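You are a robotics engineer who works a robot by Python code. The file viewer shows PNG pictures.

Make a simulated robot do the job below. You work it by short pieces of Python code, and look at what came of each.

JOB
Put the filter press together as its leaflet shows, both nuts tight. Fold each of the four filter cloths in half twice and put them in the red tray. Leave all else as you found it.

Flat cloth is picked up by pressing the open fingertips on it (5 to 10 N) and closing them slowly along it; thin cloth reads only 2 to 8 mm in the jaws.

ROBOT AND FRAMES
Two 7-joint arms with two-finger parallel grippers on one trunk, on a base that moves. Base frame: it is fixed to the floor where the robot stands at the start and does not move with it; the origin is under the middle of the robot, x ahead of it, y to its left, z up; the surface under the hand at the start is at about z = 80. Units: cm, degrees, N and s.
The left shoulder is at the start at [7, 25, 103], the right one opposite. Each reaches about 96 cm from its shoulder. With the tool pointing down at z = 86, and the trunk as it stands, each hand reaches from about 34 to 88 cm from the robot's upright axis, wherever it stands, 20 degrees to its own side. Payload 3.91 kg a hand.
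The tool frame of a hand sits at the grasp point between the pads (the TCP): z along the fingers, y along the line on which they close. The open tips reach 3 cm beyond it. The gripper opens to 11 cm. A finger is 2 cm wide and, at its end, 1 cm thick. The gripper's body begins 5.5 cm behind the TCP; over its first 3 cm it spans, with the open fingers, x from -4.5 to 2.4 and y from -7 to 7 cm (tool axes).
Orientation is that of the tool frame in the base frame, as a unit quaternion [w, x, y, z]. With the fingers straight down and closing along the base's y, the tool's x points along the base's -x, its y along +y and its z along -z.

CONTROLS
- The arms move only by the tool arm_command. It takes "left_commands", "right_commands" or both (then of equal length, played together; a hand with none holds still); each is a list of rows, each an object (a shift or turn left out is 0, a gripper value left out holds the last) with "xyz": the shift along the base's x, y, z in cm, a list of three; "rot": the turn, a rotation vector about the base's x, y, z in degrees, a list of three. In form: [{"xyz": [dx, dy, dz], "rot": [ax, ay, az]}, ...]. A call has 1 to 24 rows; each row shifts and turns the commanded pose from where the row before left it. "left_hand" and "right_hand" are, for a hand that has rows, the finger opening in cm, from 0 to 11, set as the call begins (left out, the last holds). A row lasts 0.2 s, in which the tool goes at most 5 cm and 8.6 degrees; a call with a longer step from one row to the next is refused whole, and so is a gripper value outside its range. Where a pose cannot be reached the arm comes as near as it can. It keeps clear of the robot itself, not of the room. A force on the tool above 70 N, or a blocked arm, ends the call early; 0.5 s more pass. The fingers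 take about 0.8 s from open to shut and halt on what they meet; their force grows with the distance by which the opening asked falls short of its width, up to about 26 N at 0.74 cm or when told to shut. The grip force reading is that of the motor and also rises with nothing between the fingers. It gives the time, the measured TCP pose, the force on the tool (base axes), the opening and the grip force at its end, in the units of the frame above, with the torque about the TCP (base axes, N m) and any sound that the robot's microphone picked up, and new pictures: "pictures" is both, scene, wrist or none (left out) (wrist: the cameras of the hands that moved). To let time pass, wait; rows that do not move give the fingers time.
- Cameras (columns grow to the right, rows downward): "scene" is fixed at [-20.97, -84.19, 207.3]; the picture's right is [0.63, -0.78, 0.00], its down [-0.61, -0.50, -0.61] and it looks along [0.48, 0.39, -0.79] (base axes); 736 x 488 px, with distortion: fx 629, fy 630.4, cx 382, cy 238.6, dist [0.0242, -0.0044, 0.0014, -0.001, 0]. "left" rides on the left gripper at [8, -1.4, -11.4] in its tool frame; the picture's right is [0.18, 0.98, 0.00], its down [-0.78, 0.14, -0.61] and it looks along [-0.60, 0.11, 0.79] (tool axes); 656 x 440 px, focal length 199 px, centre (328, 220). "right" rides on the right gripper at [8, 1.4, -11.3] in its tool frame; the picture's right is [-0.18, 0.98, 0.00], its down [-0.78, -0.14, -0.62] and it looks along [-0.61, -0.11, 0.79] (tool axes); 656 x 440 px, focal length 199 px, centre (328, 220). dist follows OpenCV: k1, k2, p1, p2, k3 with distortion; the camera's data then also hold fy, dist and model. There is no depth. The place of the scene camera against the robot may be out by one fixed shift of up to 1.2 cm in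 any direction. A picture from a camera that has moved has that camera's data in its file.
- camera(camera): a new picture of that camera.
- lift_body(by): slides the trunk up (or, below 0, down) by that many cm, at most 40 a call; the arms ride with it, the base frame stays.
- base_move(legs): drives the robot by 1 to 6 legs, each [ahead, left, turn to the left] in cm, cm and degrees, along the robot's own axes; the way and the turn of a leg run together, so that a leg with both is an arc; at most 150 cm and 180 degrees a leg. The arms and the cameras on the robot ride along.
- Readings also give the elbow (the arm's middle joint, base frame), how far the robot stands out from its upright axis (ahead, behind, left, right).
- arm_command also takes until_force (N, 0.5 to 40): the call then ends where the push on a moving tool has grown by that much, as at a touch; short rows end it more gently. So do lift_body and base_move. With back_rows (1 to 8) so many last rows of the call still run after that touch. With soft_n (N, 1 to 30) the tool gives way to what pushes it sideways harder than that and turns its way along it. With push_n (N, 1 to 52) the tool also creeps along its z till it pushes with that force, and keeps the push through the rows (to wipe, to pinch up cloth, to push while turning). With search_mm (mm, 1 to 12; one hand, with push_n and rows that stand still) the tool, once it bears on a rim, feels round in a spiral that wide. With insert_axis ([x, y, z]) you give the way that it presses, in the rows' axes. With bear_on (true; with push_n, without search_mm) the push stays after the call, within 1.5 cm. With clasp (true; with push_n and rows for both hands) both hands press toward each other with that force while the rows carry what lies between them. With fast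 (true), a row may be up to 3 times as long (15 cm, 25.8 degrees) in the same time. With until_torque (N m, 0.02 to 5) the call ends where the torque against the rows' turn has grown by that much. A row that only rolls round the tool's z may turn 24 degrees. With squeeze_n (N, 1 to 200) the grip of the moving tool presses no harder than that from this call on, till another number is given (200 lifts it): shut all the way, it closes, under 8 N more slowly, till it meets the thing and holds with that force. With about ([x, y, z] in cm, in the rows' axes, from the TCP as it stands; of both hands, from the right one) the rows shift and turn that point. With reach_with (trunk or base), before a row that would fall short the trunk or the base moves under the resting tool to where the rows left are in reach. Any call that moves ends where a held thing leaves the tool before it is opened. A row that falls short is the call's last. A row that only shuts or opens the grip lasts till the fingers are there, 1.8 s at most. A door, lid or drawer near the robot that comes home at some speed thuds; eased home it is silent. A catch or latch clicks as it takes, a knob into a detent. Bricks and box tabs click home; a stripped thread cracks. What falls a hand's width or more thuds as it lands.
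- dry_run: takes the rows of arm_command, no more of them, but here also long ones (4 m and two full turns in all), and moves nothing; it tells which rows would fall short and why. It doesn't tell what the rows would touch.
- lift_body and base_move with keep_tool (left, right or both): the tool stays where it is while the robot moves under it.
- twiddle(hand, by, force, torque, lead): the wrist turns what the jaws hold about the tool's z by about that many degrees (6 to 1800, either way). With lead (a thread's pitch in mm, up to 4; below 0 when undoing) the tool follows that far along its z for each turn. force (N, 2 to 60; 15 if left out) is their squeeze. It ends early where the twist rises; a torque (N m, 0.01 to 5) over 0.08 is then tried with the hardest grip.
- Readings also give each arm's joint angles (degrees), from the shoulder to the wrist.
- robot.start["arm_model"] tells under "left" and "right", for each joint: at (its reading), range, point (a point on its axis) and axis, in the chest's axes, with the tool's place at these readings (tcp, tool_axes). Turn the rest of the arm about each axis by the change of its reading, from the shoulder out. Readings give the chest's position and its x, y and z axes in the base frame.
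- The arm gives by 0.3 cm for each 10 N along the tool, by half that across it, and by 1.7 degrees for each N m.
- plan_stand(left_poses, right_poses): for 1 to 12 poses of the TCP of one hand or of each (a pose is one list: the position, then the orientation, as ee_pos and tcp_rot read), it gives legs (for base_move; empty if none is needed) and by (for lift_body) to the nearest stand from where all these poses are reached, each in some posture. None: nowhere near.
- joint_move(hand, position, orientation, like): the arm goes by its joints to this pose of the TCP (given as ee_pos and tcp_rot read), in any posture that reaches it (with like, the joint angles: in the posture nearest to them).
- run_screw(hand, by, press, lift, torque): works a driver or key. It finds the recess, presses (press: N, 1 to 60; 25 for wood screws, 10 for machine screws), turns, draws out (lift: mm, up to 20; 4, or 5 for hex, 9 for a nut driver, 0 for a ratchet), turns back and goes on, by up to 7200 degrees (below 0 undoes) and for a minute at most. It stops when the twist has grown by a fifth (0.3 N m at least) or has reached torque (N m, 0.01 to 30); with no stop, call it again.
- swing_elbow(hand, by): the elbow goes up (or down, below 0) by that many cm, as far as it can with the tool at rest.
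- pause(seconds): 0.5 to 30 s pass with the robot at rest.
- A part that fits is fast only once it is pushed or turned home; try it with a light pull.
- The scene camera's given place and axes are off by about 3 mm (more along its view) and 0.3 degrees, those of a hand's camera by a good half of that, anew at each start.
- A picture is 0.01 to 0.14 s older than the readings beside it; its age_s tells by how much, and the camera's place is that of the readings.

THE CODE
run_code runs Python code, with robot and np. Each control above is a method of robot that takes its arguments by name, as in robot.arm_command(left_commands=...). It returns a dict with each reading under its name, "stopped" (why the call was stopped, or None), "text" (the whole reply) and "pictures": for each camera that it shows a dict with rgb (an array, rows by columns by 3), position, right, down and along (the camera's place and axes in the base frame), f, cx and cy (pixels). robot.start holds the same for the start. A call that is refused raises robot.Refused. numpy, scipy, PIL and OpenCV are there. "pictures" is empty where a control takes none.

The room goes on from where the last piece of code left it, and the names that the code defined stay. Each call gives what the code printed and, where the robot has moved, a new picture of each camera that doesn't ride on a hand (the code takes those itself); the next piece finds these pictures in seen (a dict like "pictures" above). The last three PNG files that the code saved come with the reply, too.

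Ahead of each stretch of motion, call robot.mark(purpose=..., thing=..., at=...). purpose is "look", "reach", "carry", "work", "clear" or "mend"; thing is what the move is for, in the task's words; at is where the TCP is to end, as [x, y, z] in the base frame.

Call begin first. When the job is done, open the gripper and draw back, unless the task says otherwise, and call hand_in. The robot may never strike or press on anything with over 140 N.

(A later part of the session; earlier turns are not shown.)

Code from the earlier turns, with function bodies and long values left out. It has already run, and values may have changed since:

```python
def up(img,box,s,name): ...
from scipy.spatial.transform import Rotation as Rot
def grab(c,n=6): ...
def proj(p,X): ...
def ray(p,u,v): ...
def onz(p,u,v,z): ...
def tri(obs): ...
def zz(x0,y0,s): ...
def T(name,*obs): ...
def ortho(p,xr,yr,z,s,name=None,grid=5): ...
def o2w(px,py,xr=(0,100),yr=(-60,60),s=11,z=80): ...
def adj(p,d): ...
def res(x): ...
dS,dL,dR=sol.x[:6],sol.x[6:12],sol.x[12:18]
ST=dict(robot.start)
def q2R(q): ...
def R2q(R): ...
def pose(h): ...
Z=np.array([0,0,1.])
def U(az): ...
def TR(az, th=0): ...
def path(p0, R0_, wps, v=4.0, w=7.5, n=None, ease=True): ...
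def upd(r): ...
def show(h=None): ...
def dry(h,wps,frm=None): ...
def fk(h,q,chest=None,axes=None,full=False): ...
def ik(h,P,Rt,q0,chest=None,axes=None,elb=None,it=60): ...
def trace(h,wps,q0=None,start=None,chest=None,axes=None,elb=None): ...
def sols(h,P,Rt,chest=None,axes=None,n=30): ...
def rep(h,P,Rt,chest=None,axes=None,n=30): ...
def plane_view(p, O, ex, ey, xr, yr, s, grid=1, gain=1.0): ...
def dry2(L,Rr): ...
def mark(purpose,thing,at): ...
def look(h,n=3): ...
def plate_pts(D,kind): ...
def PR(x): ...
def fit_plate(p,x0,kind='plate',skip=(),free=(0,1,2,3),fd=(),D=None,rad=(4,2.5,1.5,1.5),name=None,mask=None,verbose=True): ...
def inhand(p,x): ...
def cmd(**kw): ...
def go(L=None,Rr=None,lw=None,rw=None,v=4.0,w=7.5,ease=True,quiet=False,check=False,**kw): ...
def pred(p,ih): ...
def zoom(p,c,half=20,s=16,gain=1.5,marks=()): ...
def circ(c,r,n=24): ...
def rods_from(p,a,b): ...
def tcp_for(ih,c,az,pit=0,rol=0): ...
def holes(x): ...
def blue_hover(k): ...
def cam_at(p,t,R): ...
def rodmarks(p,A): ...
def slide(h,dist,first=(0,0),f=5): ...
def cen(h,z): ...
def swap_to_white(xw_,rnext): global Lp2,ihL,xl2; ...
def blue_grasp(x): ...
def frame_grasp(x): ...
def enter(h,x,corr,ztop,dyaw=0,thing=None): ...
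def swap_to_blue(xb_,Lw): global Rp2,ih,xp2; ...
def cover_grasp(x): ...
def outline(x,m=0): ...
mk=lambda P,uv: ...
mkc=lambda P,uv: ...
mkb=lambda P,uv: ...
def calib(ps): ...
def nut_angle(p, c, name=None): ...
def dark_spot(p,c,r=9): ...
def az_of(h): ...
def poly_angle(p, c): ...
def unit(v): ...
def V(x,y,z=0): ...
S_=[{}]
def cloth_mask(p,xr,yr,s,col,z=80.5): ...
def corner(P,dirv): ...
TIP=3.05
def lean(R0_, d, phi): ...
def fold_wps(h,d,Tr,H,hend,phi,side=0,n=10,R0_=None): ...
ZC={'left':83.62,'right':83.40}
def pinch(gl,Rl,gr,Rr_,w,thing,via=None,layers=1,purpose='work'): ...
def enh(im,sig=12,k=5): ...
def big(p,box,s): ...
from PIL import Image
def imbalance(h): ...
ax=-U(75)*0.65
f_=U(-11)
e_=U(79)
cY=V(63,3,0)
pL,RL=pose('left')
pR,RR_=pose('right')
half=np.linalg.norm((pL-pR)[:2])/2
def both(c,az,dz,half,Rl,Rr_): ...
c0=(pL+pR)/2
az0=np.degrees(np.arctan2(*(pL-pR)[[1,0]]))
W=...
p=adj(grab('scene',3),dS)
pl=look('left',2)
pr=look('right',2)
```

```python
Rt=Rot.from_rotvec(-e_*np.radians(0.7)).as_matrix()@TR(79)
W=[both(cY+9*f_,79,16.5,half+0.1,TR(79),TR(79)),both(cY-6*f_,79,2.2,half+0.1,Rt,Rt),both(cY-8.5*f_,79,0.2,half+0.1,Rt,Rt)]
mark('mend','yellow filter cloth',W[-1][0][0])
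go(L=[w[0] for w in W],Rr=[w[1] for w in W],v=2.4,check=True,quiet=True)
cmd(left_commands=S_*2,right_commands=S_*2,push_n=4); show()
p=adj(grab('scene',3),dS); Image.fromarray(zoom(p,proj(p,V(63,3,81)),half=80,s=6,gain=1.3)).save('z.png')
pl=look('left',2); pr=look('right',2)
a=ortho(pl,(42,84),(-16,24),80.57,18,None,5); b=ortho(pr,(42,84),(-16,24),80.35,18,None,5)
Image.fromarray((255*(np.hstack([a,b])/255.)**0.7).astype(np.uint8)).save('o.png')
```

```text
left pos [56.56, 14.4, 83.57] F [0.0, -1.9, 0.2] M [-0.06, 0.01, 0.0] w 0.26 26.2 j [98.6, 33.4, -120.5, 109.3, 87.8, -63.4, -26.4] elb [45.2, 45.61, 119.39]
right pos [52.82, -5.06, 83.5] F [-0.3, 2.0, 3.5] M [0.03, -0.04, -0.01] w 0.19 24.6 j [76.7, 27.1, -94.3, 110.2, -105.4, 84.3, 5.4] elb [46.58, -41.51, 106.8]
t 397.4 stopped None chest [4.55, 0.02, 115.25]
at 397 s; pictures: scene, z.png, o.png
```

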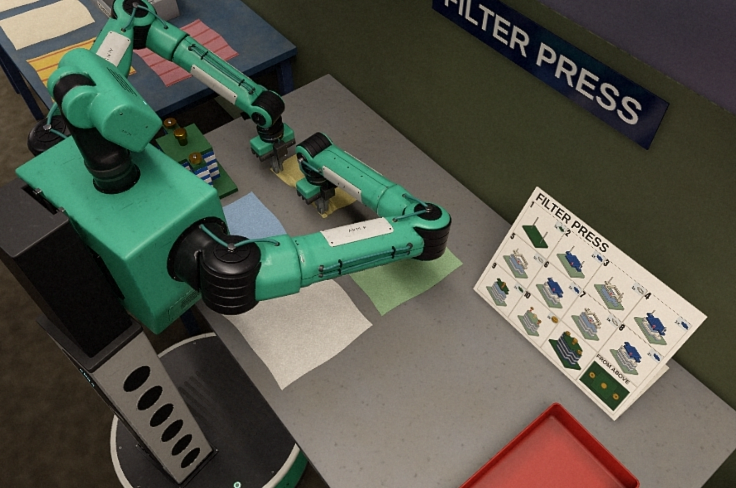

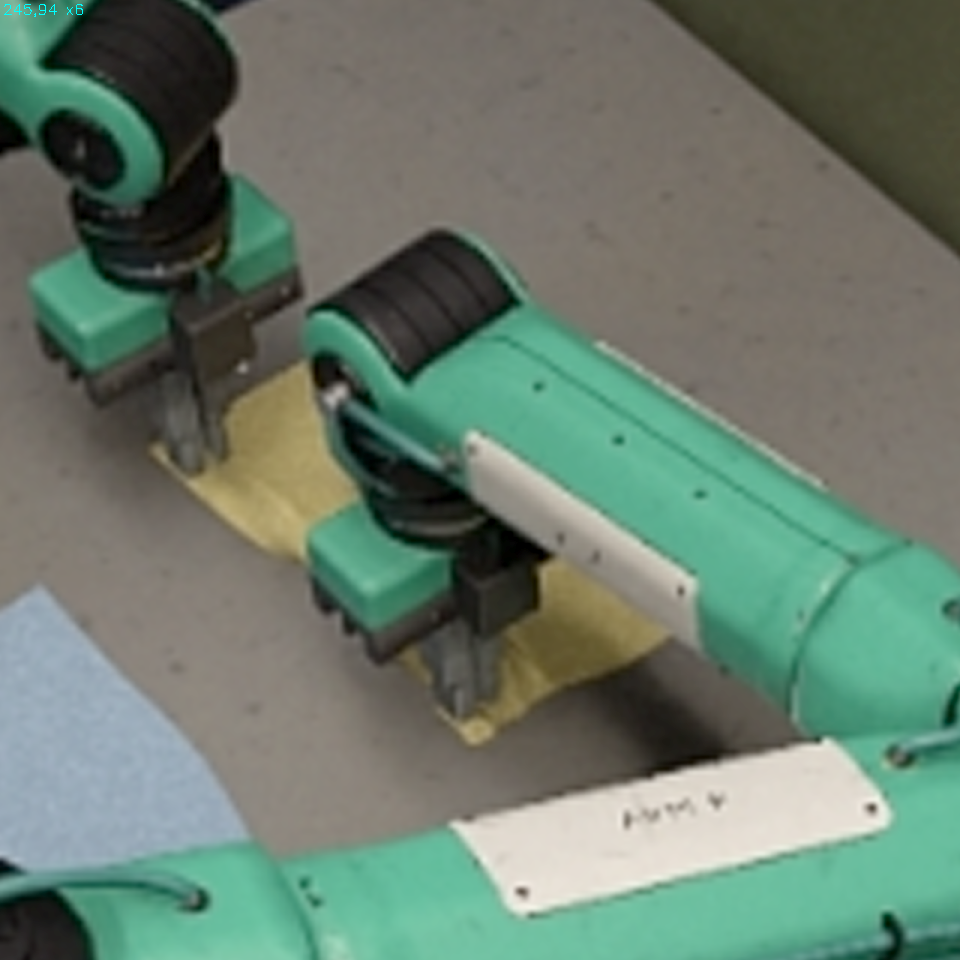

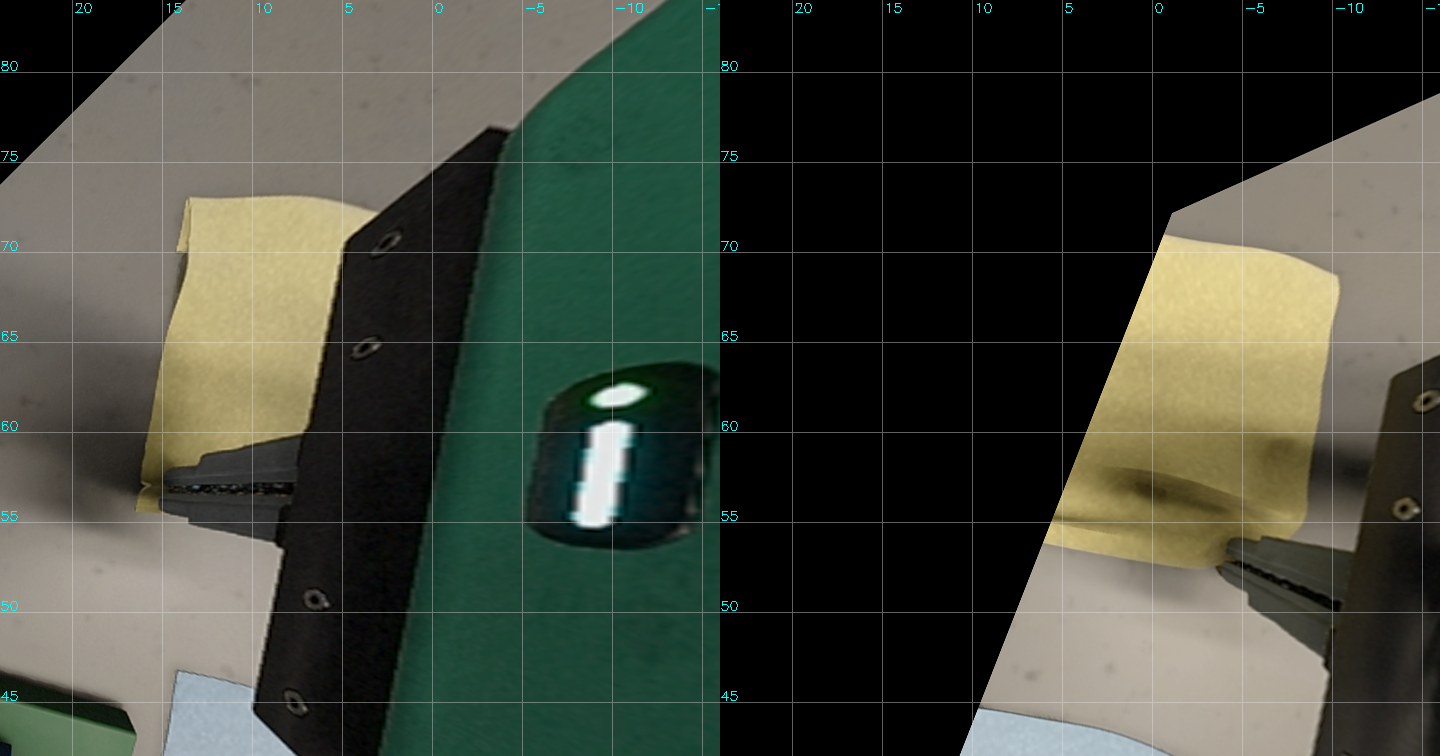

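```python
mark('mend','yellow filter cloth',pose('left')[0]-2*f_)
cmd(left_commands=S_*2,right_commands=S_*2,push_n=5); print(ST['left_wrist_force'],ST['right_wrist_force'])
rows=[{'xyz':list(-0.7*f_)}]*3+[{}]
cmd(left_commands=rows,right_commands=rows,push_n=5,left_hand=4.6,right_hand=4.2); show(); print(imbalance('left'),imbalance('right'))
p=adj(grab('scene',3),dS); Image.fromarray(zoom(p,proj(p,V(63,3,81)),half=80,s=6,gain=1.3)).save('z.png')
pl=look('left',3); pr=look('right',3)
a=ortho(pl,(42,84),(-16,24),80.57,18,None,5); b=ortho(pr,(42,84),(-16,24),80.35,18,None,5)
Image.fromarray((255*(np.hstack([a,b])/255.)**0.7).astype(np.uint8)).save('o.png')
```

```text
[0.7, -0.8, 6.9] [-0.1, 1.9, 4.4]
left pos [54.51, 14.75, 83.45] F [1.0, -0.2, 4.7] M [-0.02, 0.09, 0.0] w 4.51 0.0 j [98.7, 34.8, -121.0, 113.1, 85.4, -63.3, -23.4] elb [44.7, 46.38, 119.4]
right pos [50.67, -4.66, 83.42] F [0.7, 0.9, 4.7] M [0.06, 0.05, -0.02] w 4.19 0.0 j [76.2, 27.0, -94.6, 113.2, -106.4, 84.8, 8.7] elb [46.5, -41.41, 106.39]
t 399.2 stopped None chest [4.53, 0.04, 115.27]
(-2.4938358193411236, 4.690122827480812) (-1.65040449509601, 4.691922001390688)
at 399 s; pictures: scene, z.png, o.png
```

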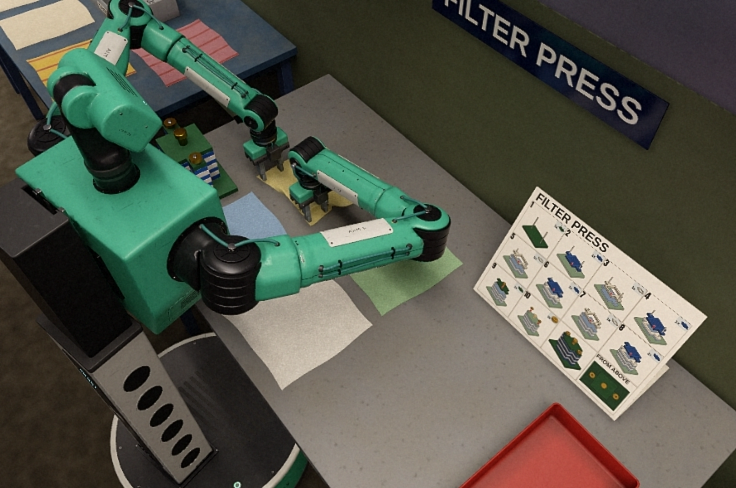

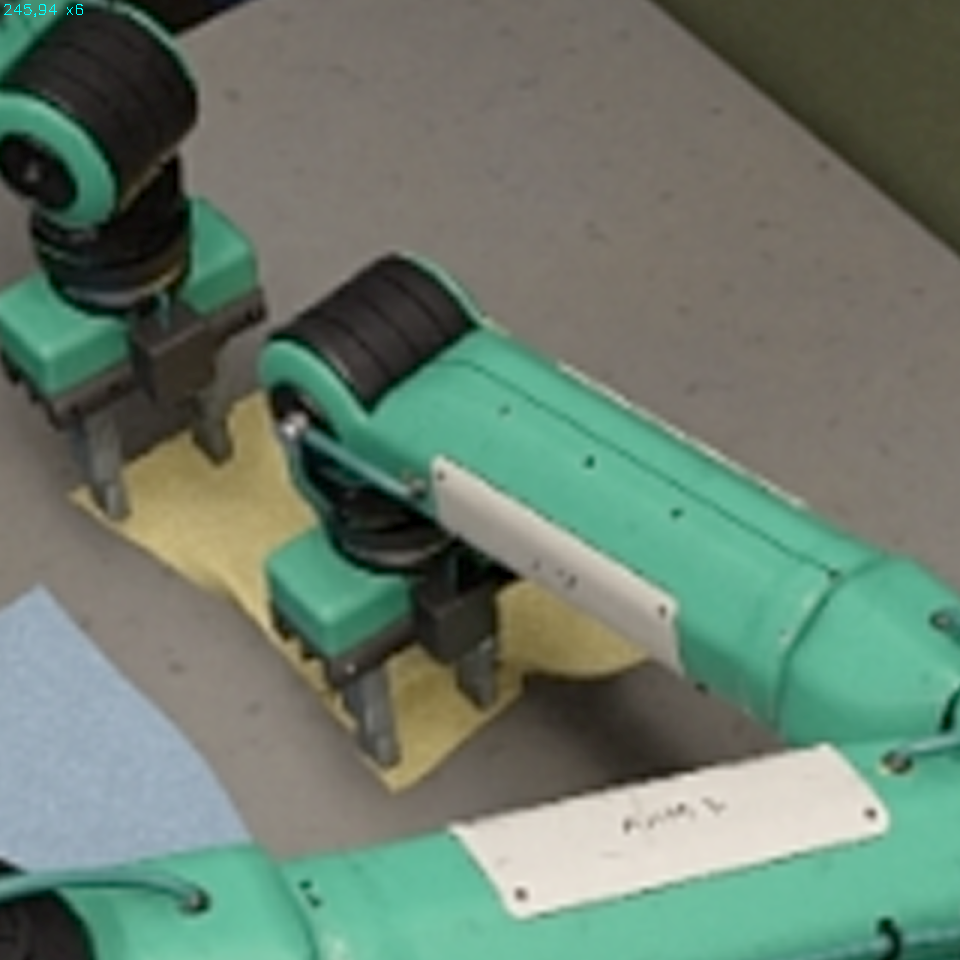

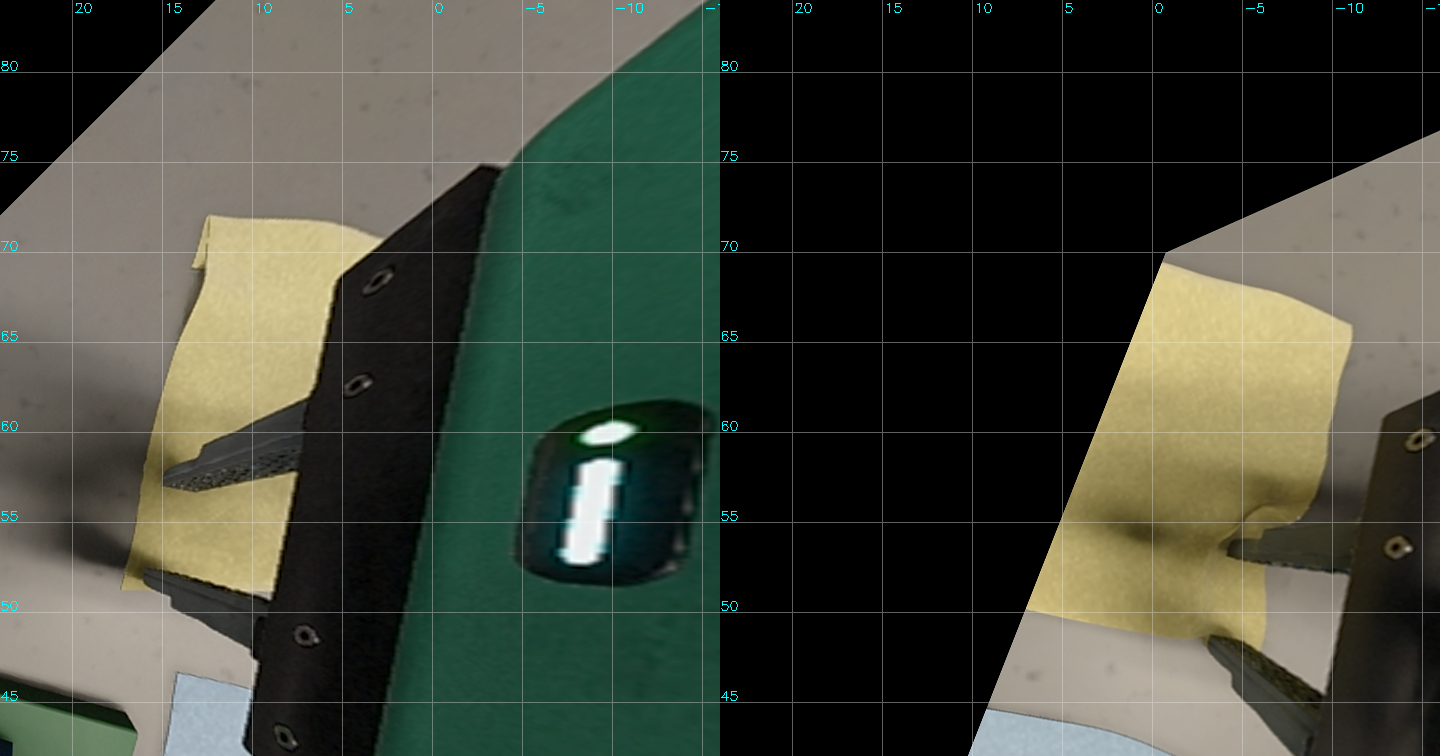

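```python
pL,RL=pose('left'); pR,RR_=pose('right')
gl=V(63.2,12.3,0); gr=V(58.5,-6,0)
mark('reach','yellow filter cloth',V(63.2,12.3,83.6))
go(L=[(pL+2*Z,None),(np.r_[gl[:2],90],TR(77))],Rr=[(pR+2.5*Z,None),(np.r_[gr[:2],90],TR(77))],v=3,quiet=True,check=True)
p=adj(grab('scene',4),dS); Image.fromarray(zoom(p,proj(p,V(60,3,81)),half=80,s=6,gain=1.3)).save('z.png')
pl=look('left',3); pr=look('right',3)
a=ortho(pl,(42,80),(-16,24),80.57,18,None,5); b=ortho(pr,(42,80),(-16,24),80.35,18,None,5)
Image.fromarray((255*(np.hstack([a,b])/255.)**0.7).astype(np.uint8)).save('o.png')
Image.fromarray(zoom(pr,(320,150),half=140,s=3,gain=1.5)).save('zr.png')
```

```text
at 401 s; pictures: scene, z.png, o.png, zr.png
```

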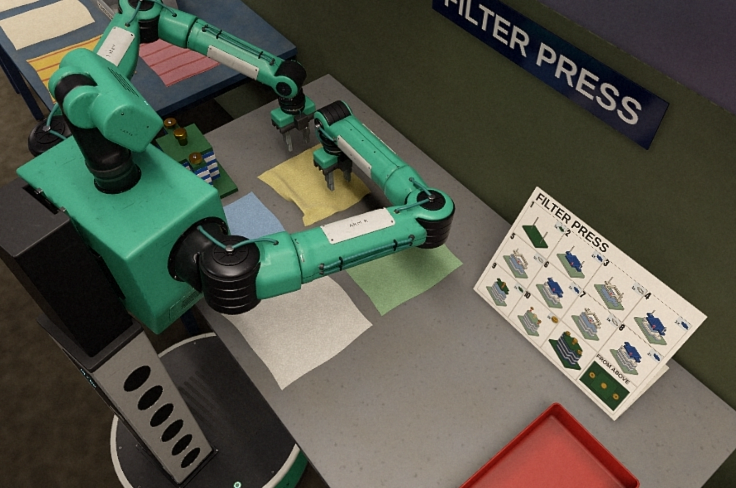

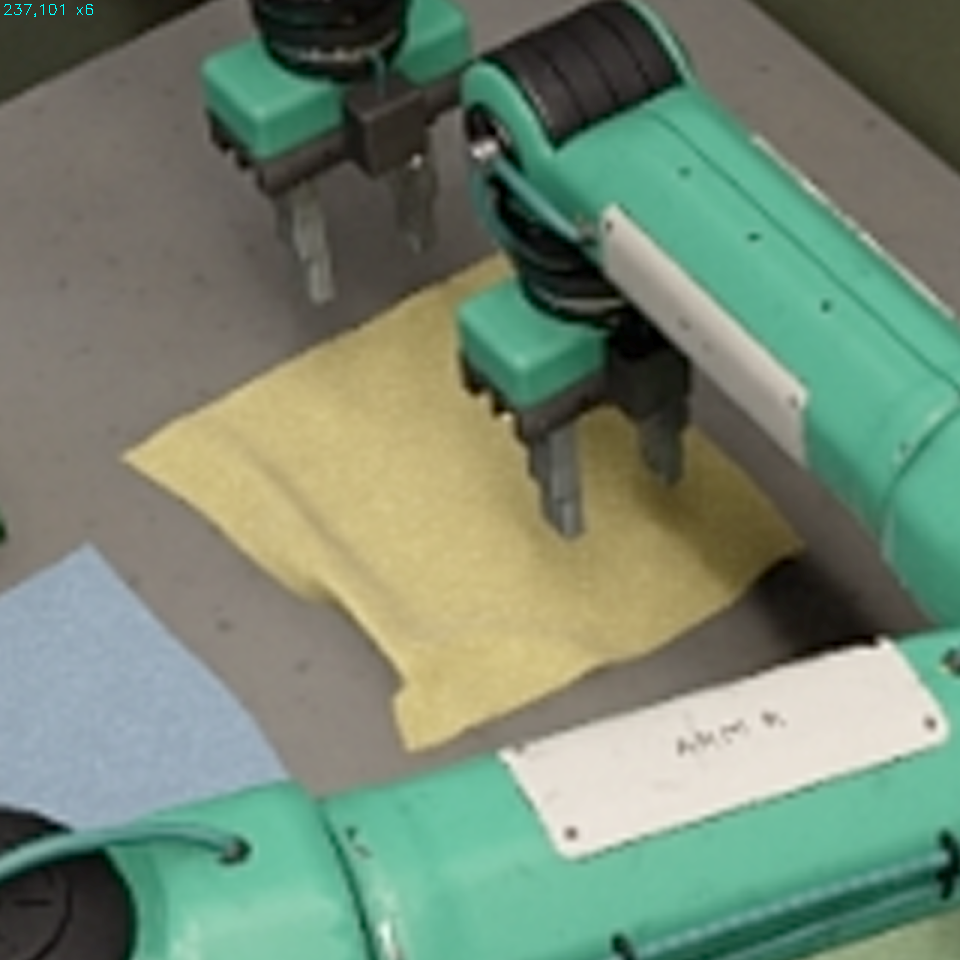

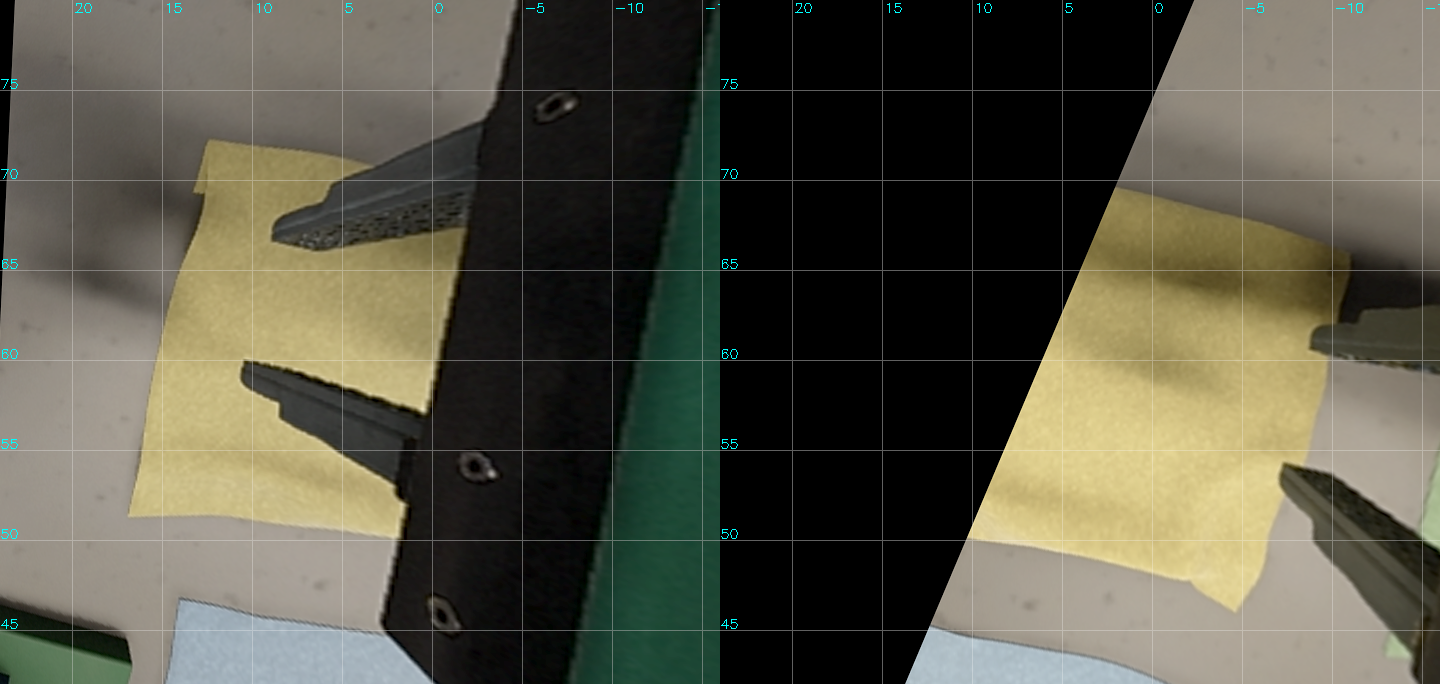

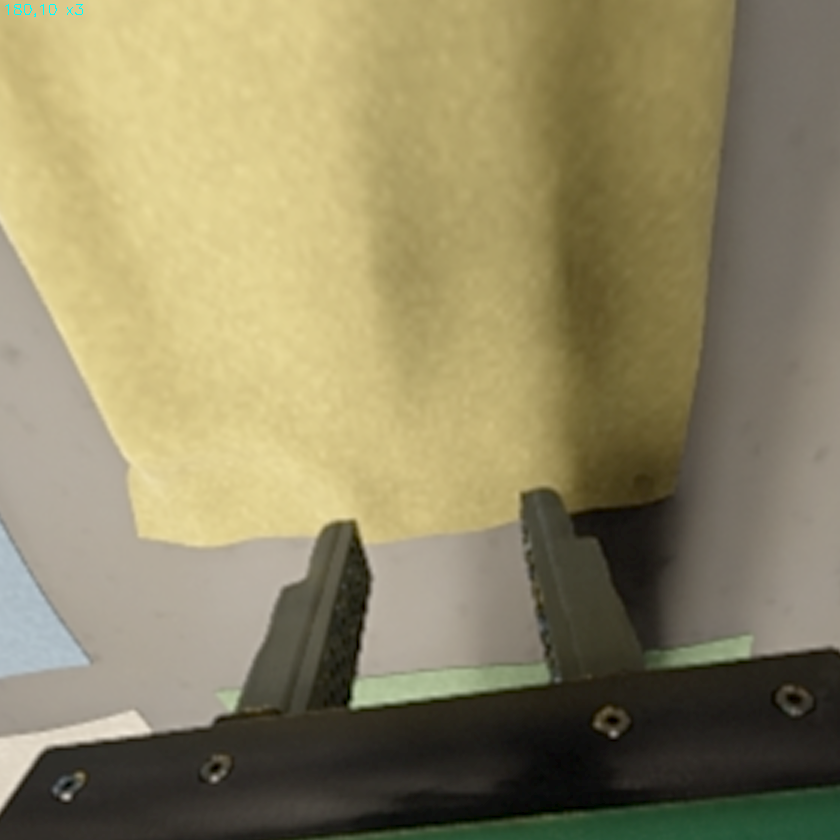

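```python
def press_close(thing,purpose='work',F=7.5,lim=1.5,hands=('left','right')):
    mark(purpose,thing,pose(hands[0])[0]-0.2*Z)
    cmd(**{h+'_commands':S_*3 for h in hands},push_n=F)
    for it in range(2):
        imb={h:imbalance(h) for h in hands}; print('imb',{h:np.round(v,2).tolist() for h,v in imb.items()})
        if all(abs(v[0])<lim and v[1]>3.5 for v in imb.values()): break
        a={}
        for h in hands:
            R=pose(h)[1]; k=np.clip(imb[h][0]*0.4,-1,1) if abs(imb[h][0])>=lim*0.7 and imb[h][1]>3.5 else 0
            a[h+'_commands']=[{'rot':[float(x) for x in -R[:,0]*k]},{},{}]
        cmd(**a,push_n=F)
    cmd(**{h+'_commands':S_*7 for h in hands},**{h+'_hand':0 for h in hands},push_n=F,squeeze_n=20); show()
gl=V(62.8,12.3,ZC['left']+0.1); gr=V(58.2,-6.3,ZC['right']+0.1); Rk=TR(76.2)
mark('reach','yellow filter cloth',gl)
go(L=[(gl+2*Z,Rk),(gl,Rk)],Rr=[(gr+2*Z,Rk),(gr,Rk)],lw=4.2,rw=4.2,v=3,quiet=True,check=True)
press_close('yellow filter cloth')
p=adj(grab('scene',4),dS); Image.fromarray(zoom(p,proj(p,V(60,3,81)),half=80,s=6,gain=1.3)).save('z.png')
pl=look('left',3); pr=look('right',3)
a=ortho(pl,(42,80),(-16,24),80.57,18,None,5); b=ortho(pr,(42,80),(-16,24),80.35,18,None,5)
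Image.fromarray((255*(np.hstack([a,b])/255.)**0.7).astype(np.uint8)).save('o.png')
```

```text
imb {'left': [-1.06, 7.9], 'right': [-1.22, 8.5]}
left pos [62.83, 12.25, 83.51] F [0.4, 0.0, 7.6] M [0.06, 0.03, 0.01] w 0.26 26.1 j [96.4, 28.0, -117.8, 96.7, 92.2, -64.5, -36.9] elb [47.2, 42.19, 118.42]
right pos [58.16, -6.28, 83.38] F [-1.0, 0.8, 8.4] M [-0.03, 0.02, 0.0] w 0.22 26.0 j [76.7, 27.1, -92.4, 101.5, -103.5, 83.9, -0.7] elb [46.61, -41.41, 106.8]
t 406.2 stopped None chest [4.47, 0.02, 115.27]
at 406 s; pictures: scene, z.png, o.png
```

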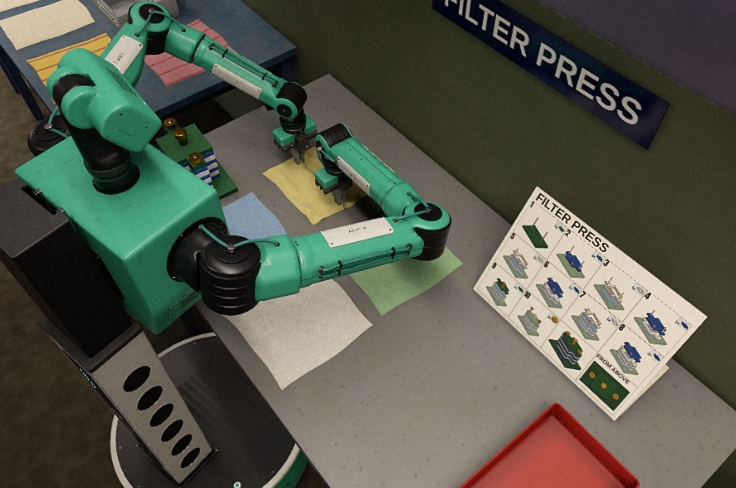

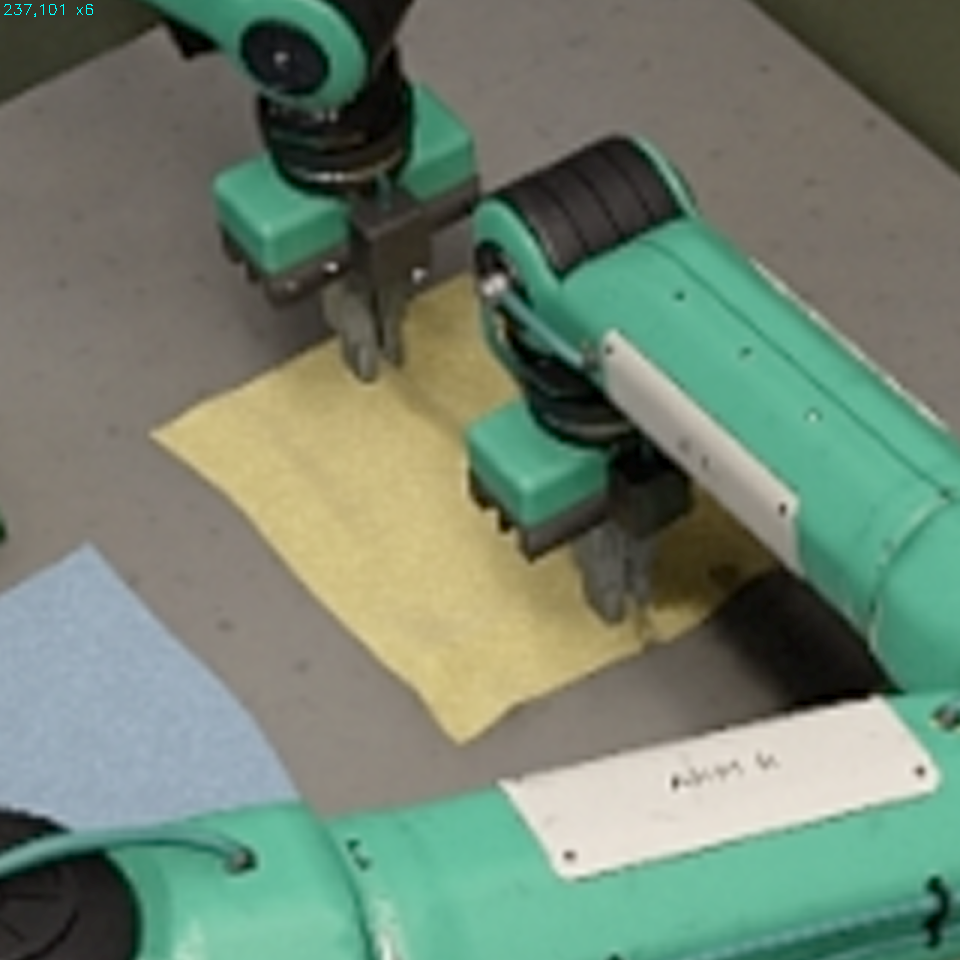

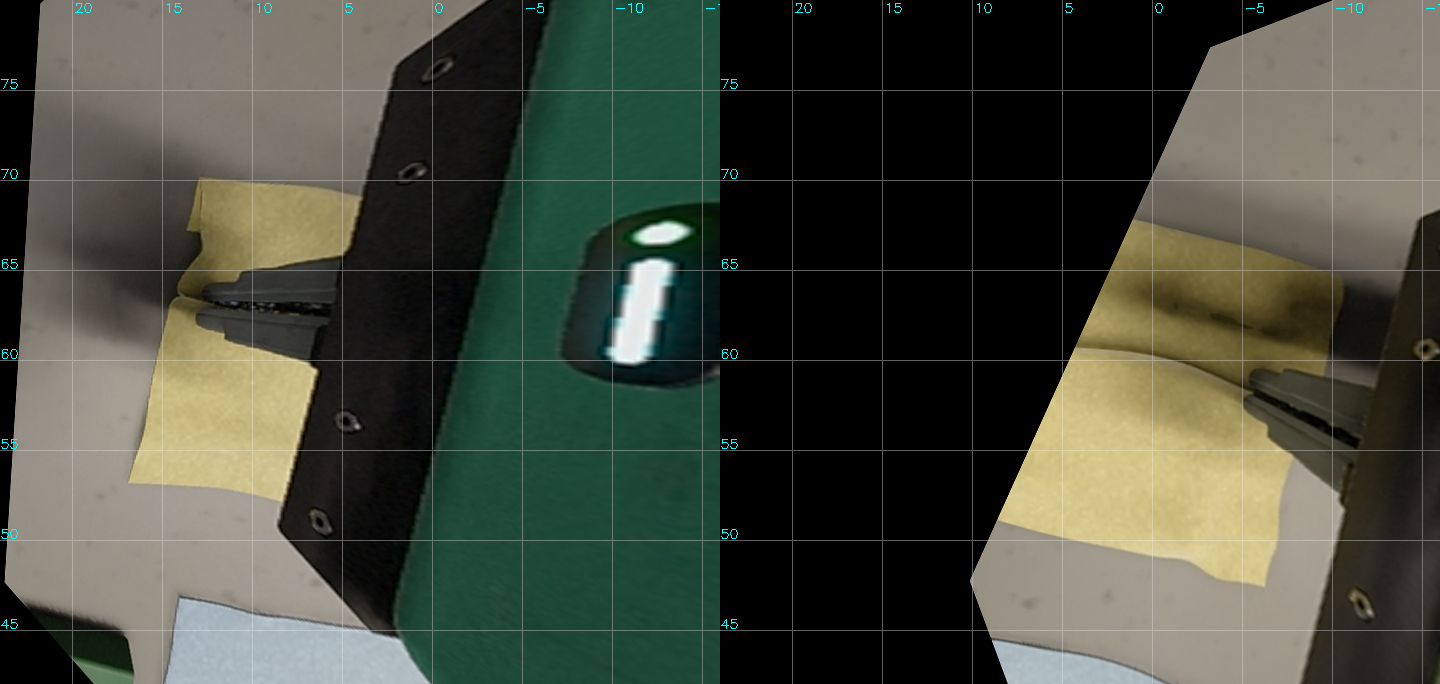

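```python
pL,RL=pose('left'); pR,RR_=pose('right'); half=np.linalg.norm((pL-pR)[:2])/2; c0=(pL+pR)/2; print(half,c0)
Rk=TR(78)
W=[both(c0-1*f_,76.5,5,half+0.1,TR(76.5),TR(76.5)),both(c0-4*f_,77,11.5,half+0.25,TR(77),TR(77)),both(c0-10*f_,78,13,half+0.3,Rk,Rk)]
mark('work','yellow filter cloth',W[-1][0][0])
go(L=[w[0] for w in W],Rr=[w[1] for w in W],v=2.5,check=True)
p=adj(grab('scene',4),dS); Image.fromarray(zoom(p,proj(p,V(52,4,88)),half=60,s=8,gain=1.3)).save('z.png')
pl=look('left',3); pr=look('right',3)
Image.fromarray(np.hstack([zoom(pl,(328,150),half=90,s=4,gain=1.6),zoom(pr,(328,120),half=120,s=3,gain=1.6)])).save('lr.png')
```

```text
9.554708263468855 [60.495  2.985 83.445]
left pos [52.71, 14.54, 96.31] F [-0.2, -2.2, -0.5] M [-0.04, 0.03, 0.01] w 0.26 26.4 j [110.6, 38.7, -113.9, 119.1, 99.4, -72.9, -26.4] elb [41.7, 48.6, 125.89]
t 408.5 stopped None chest [4.55, 0.02, 115.27]
right pos [48.69, -4.76, 96.09] F [0.3, 2.3, 0.1] M [0.02, 0.0, -0.01] w 0.22 25.6 j [85.4, 27.5, -85.1, 119.6, -92.4, 94.4, 13.8] elb [47.4, -41.7, 112.5]
t 408.5 stopped None chest [4.55, 0.02, 115.27]
at 410 s; pictures: scene, z.png, lr.png
```

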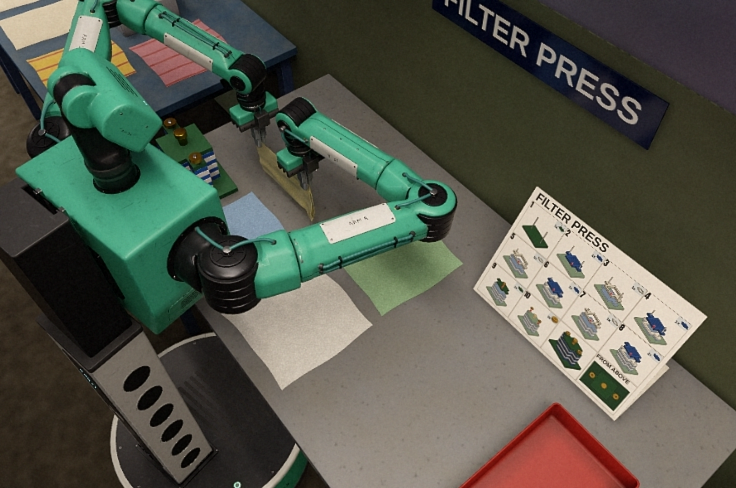

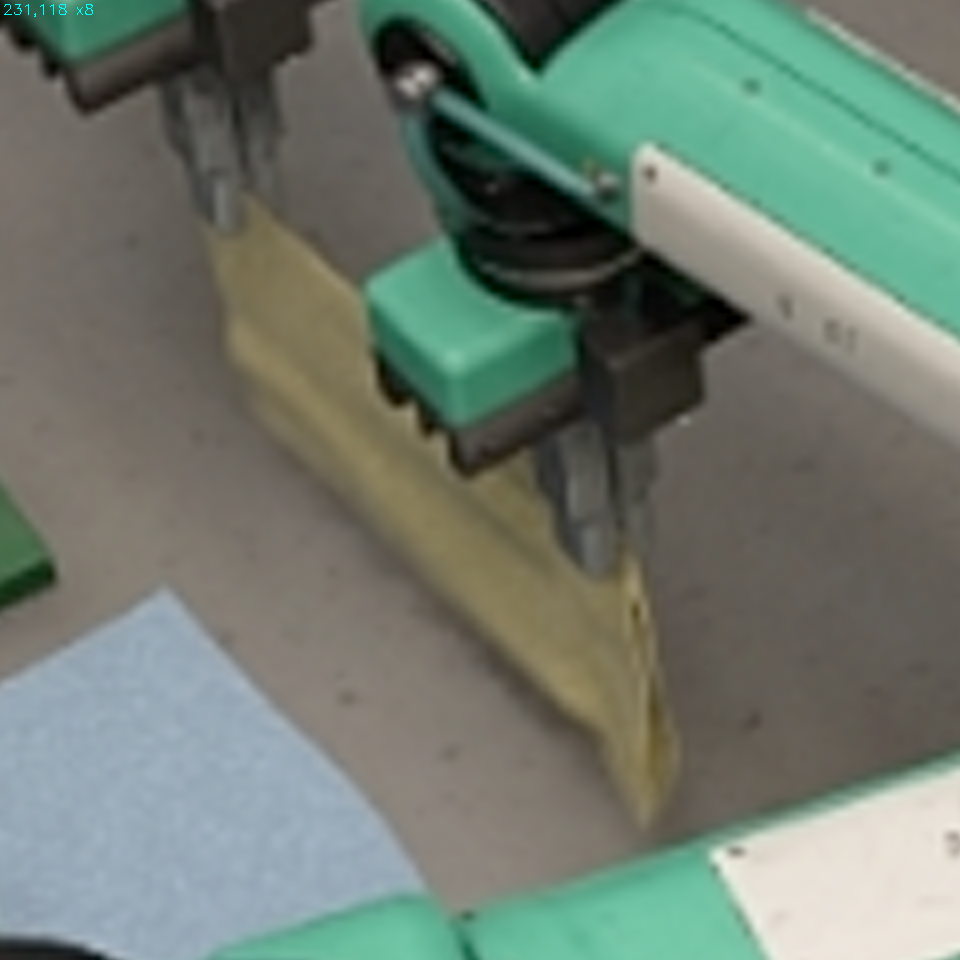

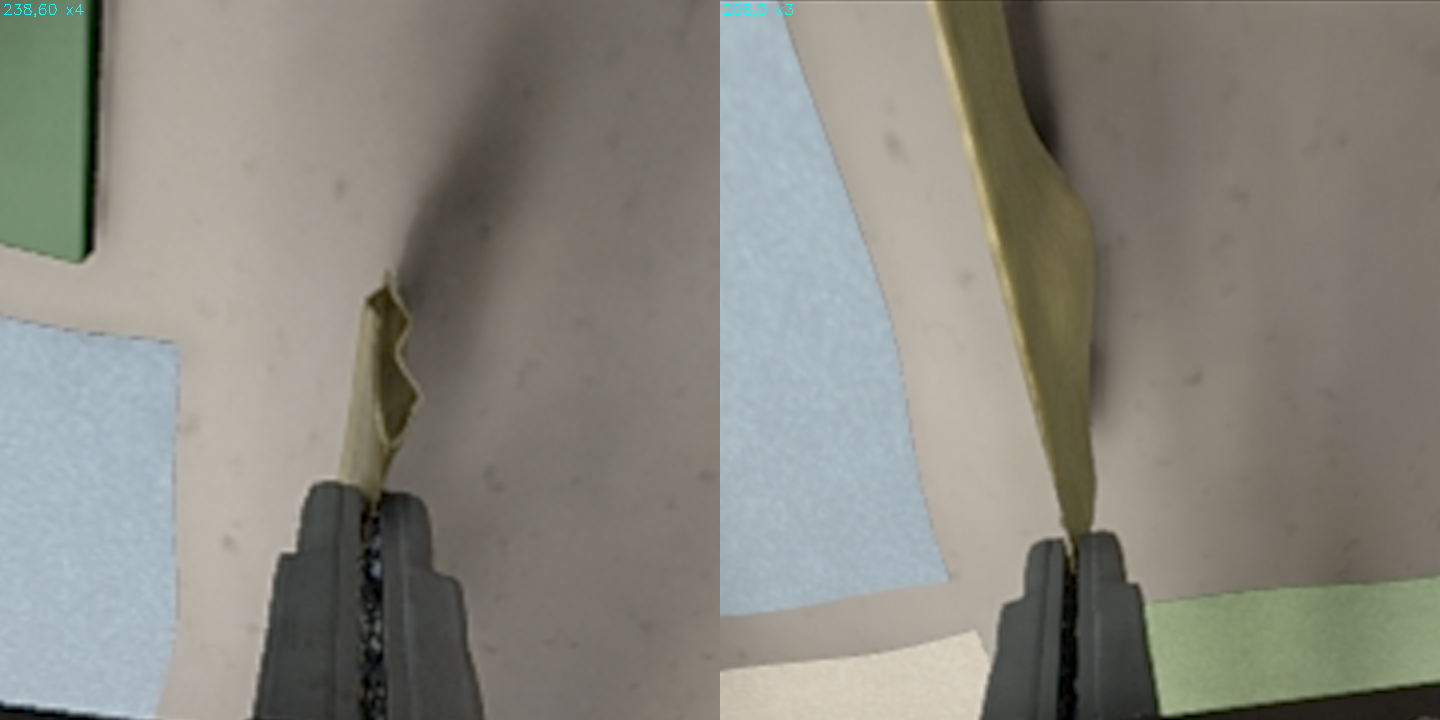

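```python
def tip(h):
    p,R=pose(h); return p+TIP*R[:,2]
def lay_wps(h,d,prof,dz=0):
    # prof: (s, height of the tips, lean)
    p,R=pose(h); t=tip(h); out=[]
    for s,hh,phi in prof:
        Rk=lean(R,d,phi); q=t+d*s; q[2]=ZC[h]-TIP+dz+hh; out.append((q-TIP*Rk[:,2],Rk))
    return out
PROF=[(2.5,10.5,3),(6.5,9.3,10),(10.5,6.8,19),(13.8,3.6,28),(15.8,1.1,35)]
d=U(-12); WL=lay_wps('left',d,PROF); WR=lay_wps('right',d,PROF)
print(dry('left',WL)['text']); print(dry('right',WR)['text'])
mark('work','yellow filter cloth',WL[-1][0])
go(L=WL,Rr=WR,v=2.0,w=5,check=True)
p=adj(grab('scene',4),dS); Image.fromarray(zoom(p,proj(p,V(60,3,82)),half=60,s=8,gain=1.3)).save('z.png')
pl=look('left',3); pr=look('right',3)
Image.fromarray(np.hstack([zoom(pl,(328,150),half=120,s=3,gain=1.6),zoom(pr,(300,120),half=120,s=3,gain=1.6)])).save('lr.png')
```

```text
every row is in reach
every row is in reach
left pos [69.86, 10.8, 84.07] F [-0.5, -2.8, 0.1] M [-0.1, -0.03, 0.06] w 0.26 26.6 j [86.0, 6.9, -113.1, 45.1, 118.9, -102.9, -66.4] elb [50.91, 27.99, 111.71]
t 412.8 stopped None chest [4.66, -0.01, 115.29]
right pos [65.84, -8.32, 83.95] F [0.3, 3.3, 0.3] M [0.01, -0.06, 0.0] w 0.22 26.1 j [74.0, 17.2, -84.7, 61.6, -74.7, 102.2, -32.2] elb [48.4, -34.89, 104.81]
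t 412.8 stopped None chest [4.66, -0.01, 115.29]
at 413 s; pictures: scene, z.png, lr.png
```

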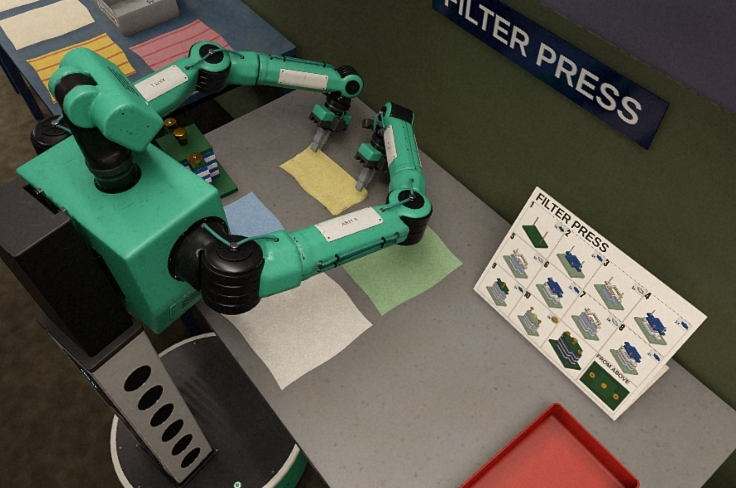

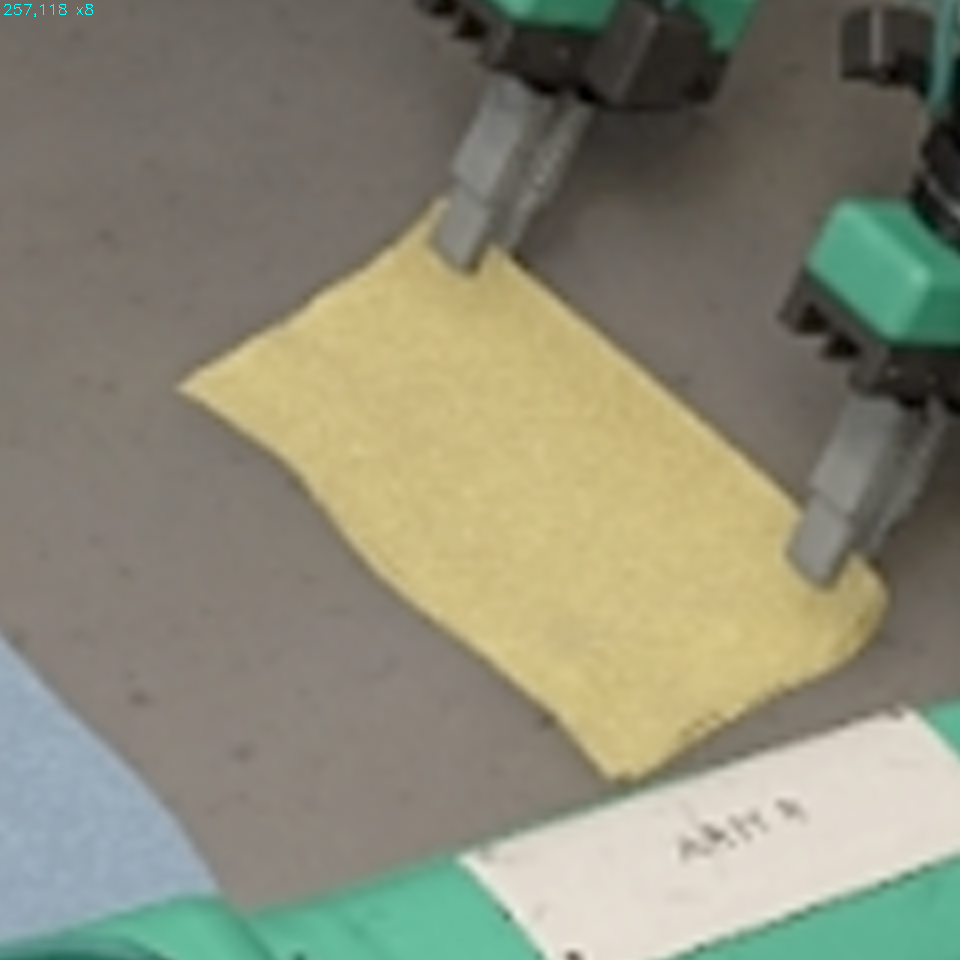

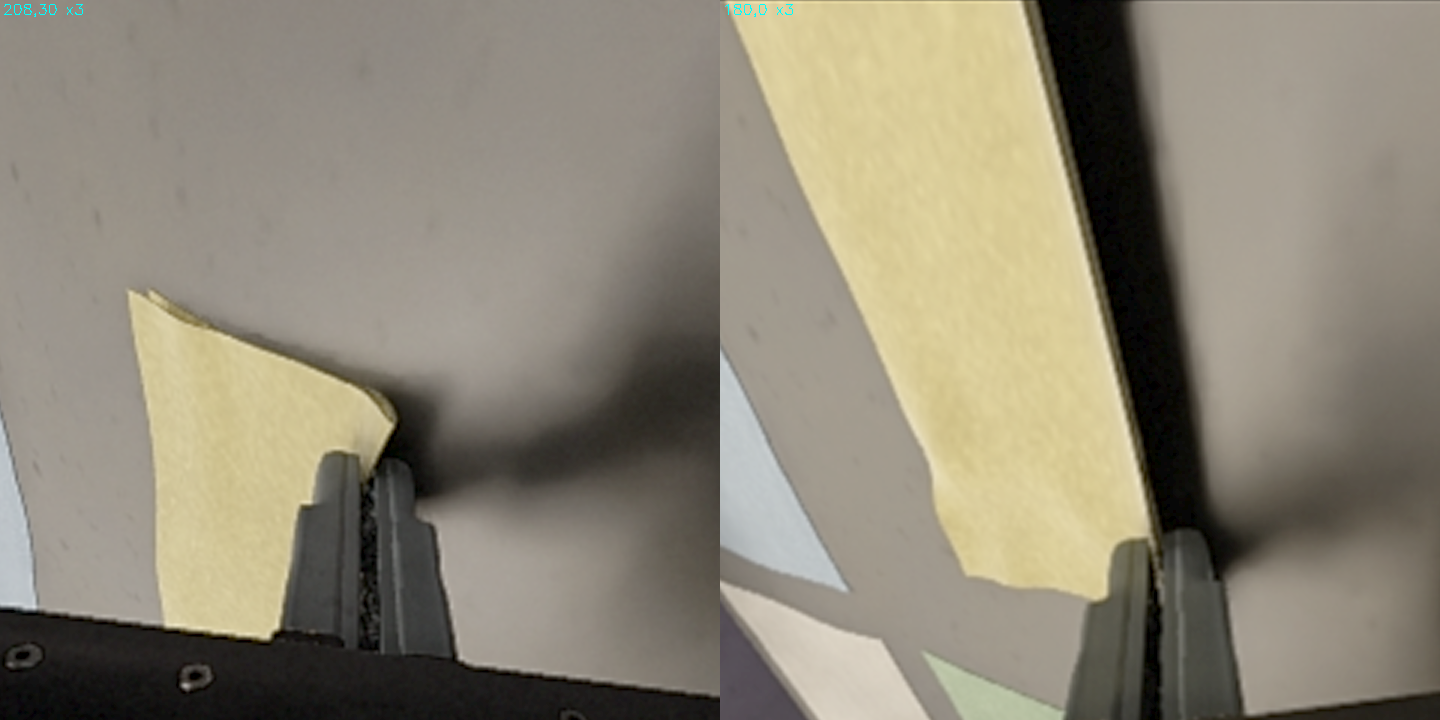

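```python
for q in [(657,148),(900,340),(1350,718),(1470,800)]: print(np.round(onz(p,q[0]/2,q[1]/2,80.4),1))
def pair(c,az,sep,th,dz=0,far='right',layers=2):
    # back to back along azimuth az; 'far' hand sits on the +az side with its camera toward az
    out={}
    for h in ('left','right'):
        a=az if h==far else az+180
        R=TR(a,-th); t=np.r_[(c+U(a)*sep/2)[:2],ZC[h]-TIP+0.13*(layers-1)+0.8*np.sin(np.radians(th))+dz]
        out[h]=(t-TIP*R[:,2],R)
    return out
c2=V(60.8,2.3,0)
pL,RL=pose('left'); pR,RR_=pose('right')
for sep,th in [(8.4,6),(8.2,9),(8,12),(7.6,15)]:
    G=pair(c2,-12,sep,th); H=pair(c2,-12,sep+2,th,5)
    WL=[(V(66,14,90),TR(100)),(V(57,10,90),TR(140,-th/2)),H['left'],G['left']]; WR=[(V(66,-10,90),TR(56)),(V(66,-6,90),TR(16,-th/2)),H['right'],G['right']]
    try: print(sep,th,dry2(WL,WR))
    except Exception as ex: print('ex',ex)
```

```text
[96.8 32.  80.4]
[ 86.6 -22.6  80.4]
[ 70.7 -94.5  80.4]
[  69.5 -108.1   80.4]
8.4 6 every row is in reach
8.2 9 every row is in reach
8 12 every row is in reach
7.6 15 every row is in reach
at 413 s; pictures: scene
```

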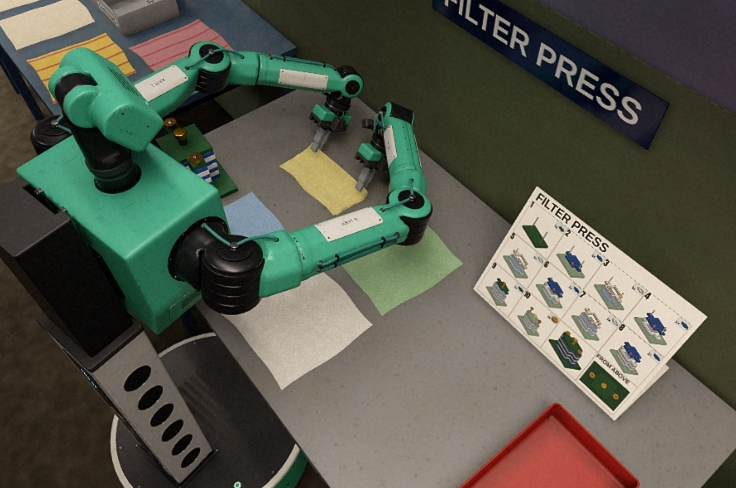

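```python
for sep,th in [(2,0),(6,0),(8,0),(9,0),(10,0),(7,6),(6,10)]:
    G=pair(c2,-12,sep,th); H=pair(c2,-12,12,th,5)
    WL=[(V(66,14,90),TR(100)),(V(57,10,90),TR(140,-th/2)),H['left'],G['left']]; WR=[(V(66,-10,90),TR(56)),(V(66,-6,90),TR(16,-th/2)),H['right'],G['right']]
    print(sep,th,dry2(WL,WR)[:300])
```

```text
2 0 left hand would fall short: row 4 (row 4: the arm would meet the other arm; short by 4.4 cm and 0.0 degrees; another posture of the arm reaches the last pose; with reach_with the robot looks for a place from which the rows are in reach)
right hand would fall short: row 4 (row 4: the arm would meet t
6 0 left hand would fall short: row 4 (row 4: the arm would meet the other arm; short by 1.1 cm and 0.0 degrees; another posture of the arm reaches the last pose; with reach_with the robot looks for a place from which the rows are in reach)
right hand would fall short: row 4 (row 4: the arm would meet t
8 0 every row is in reach
9 0 every row is in reach
10 0 every row is in reach
7 6 every row is in reach
6 10 every row is in reach
at 413 s; pictures: scene
```

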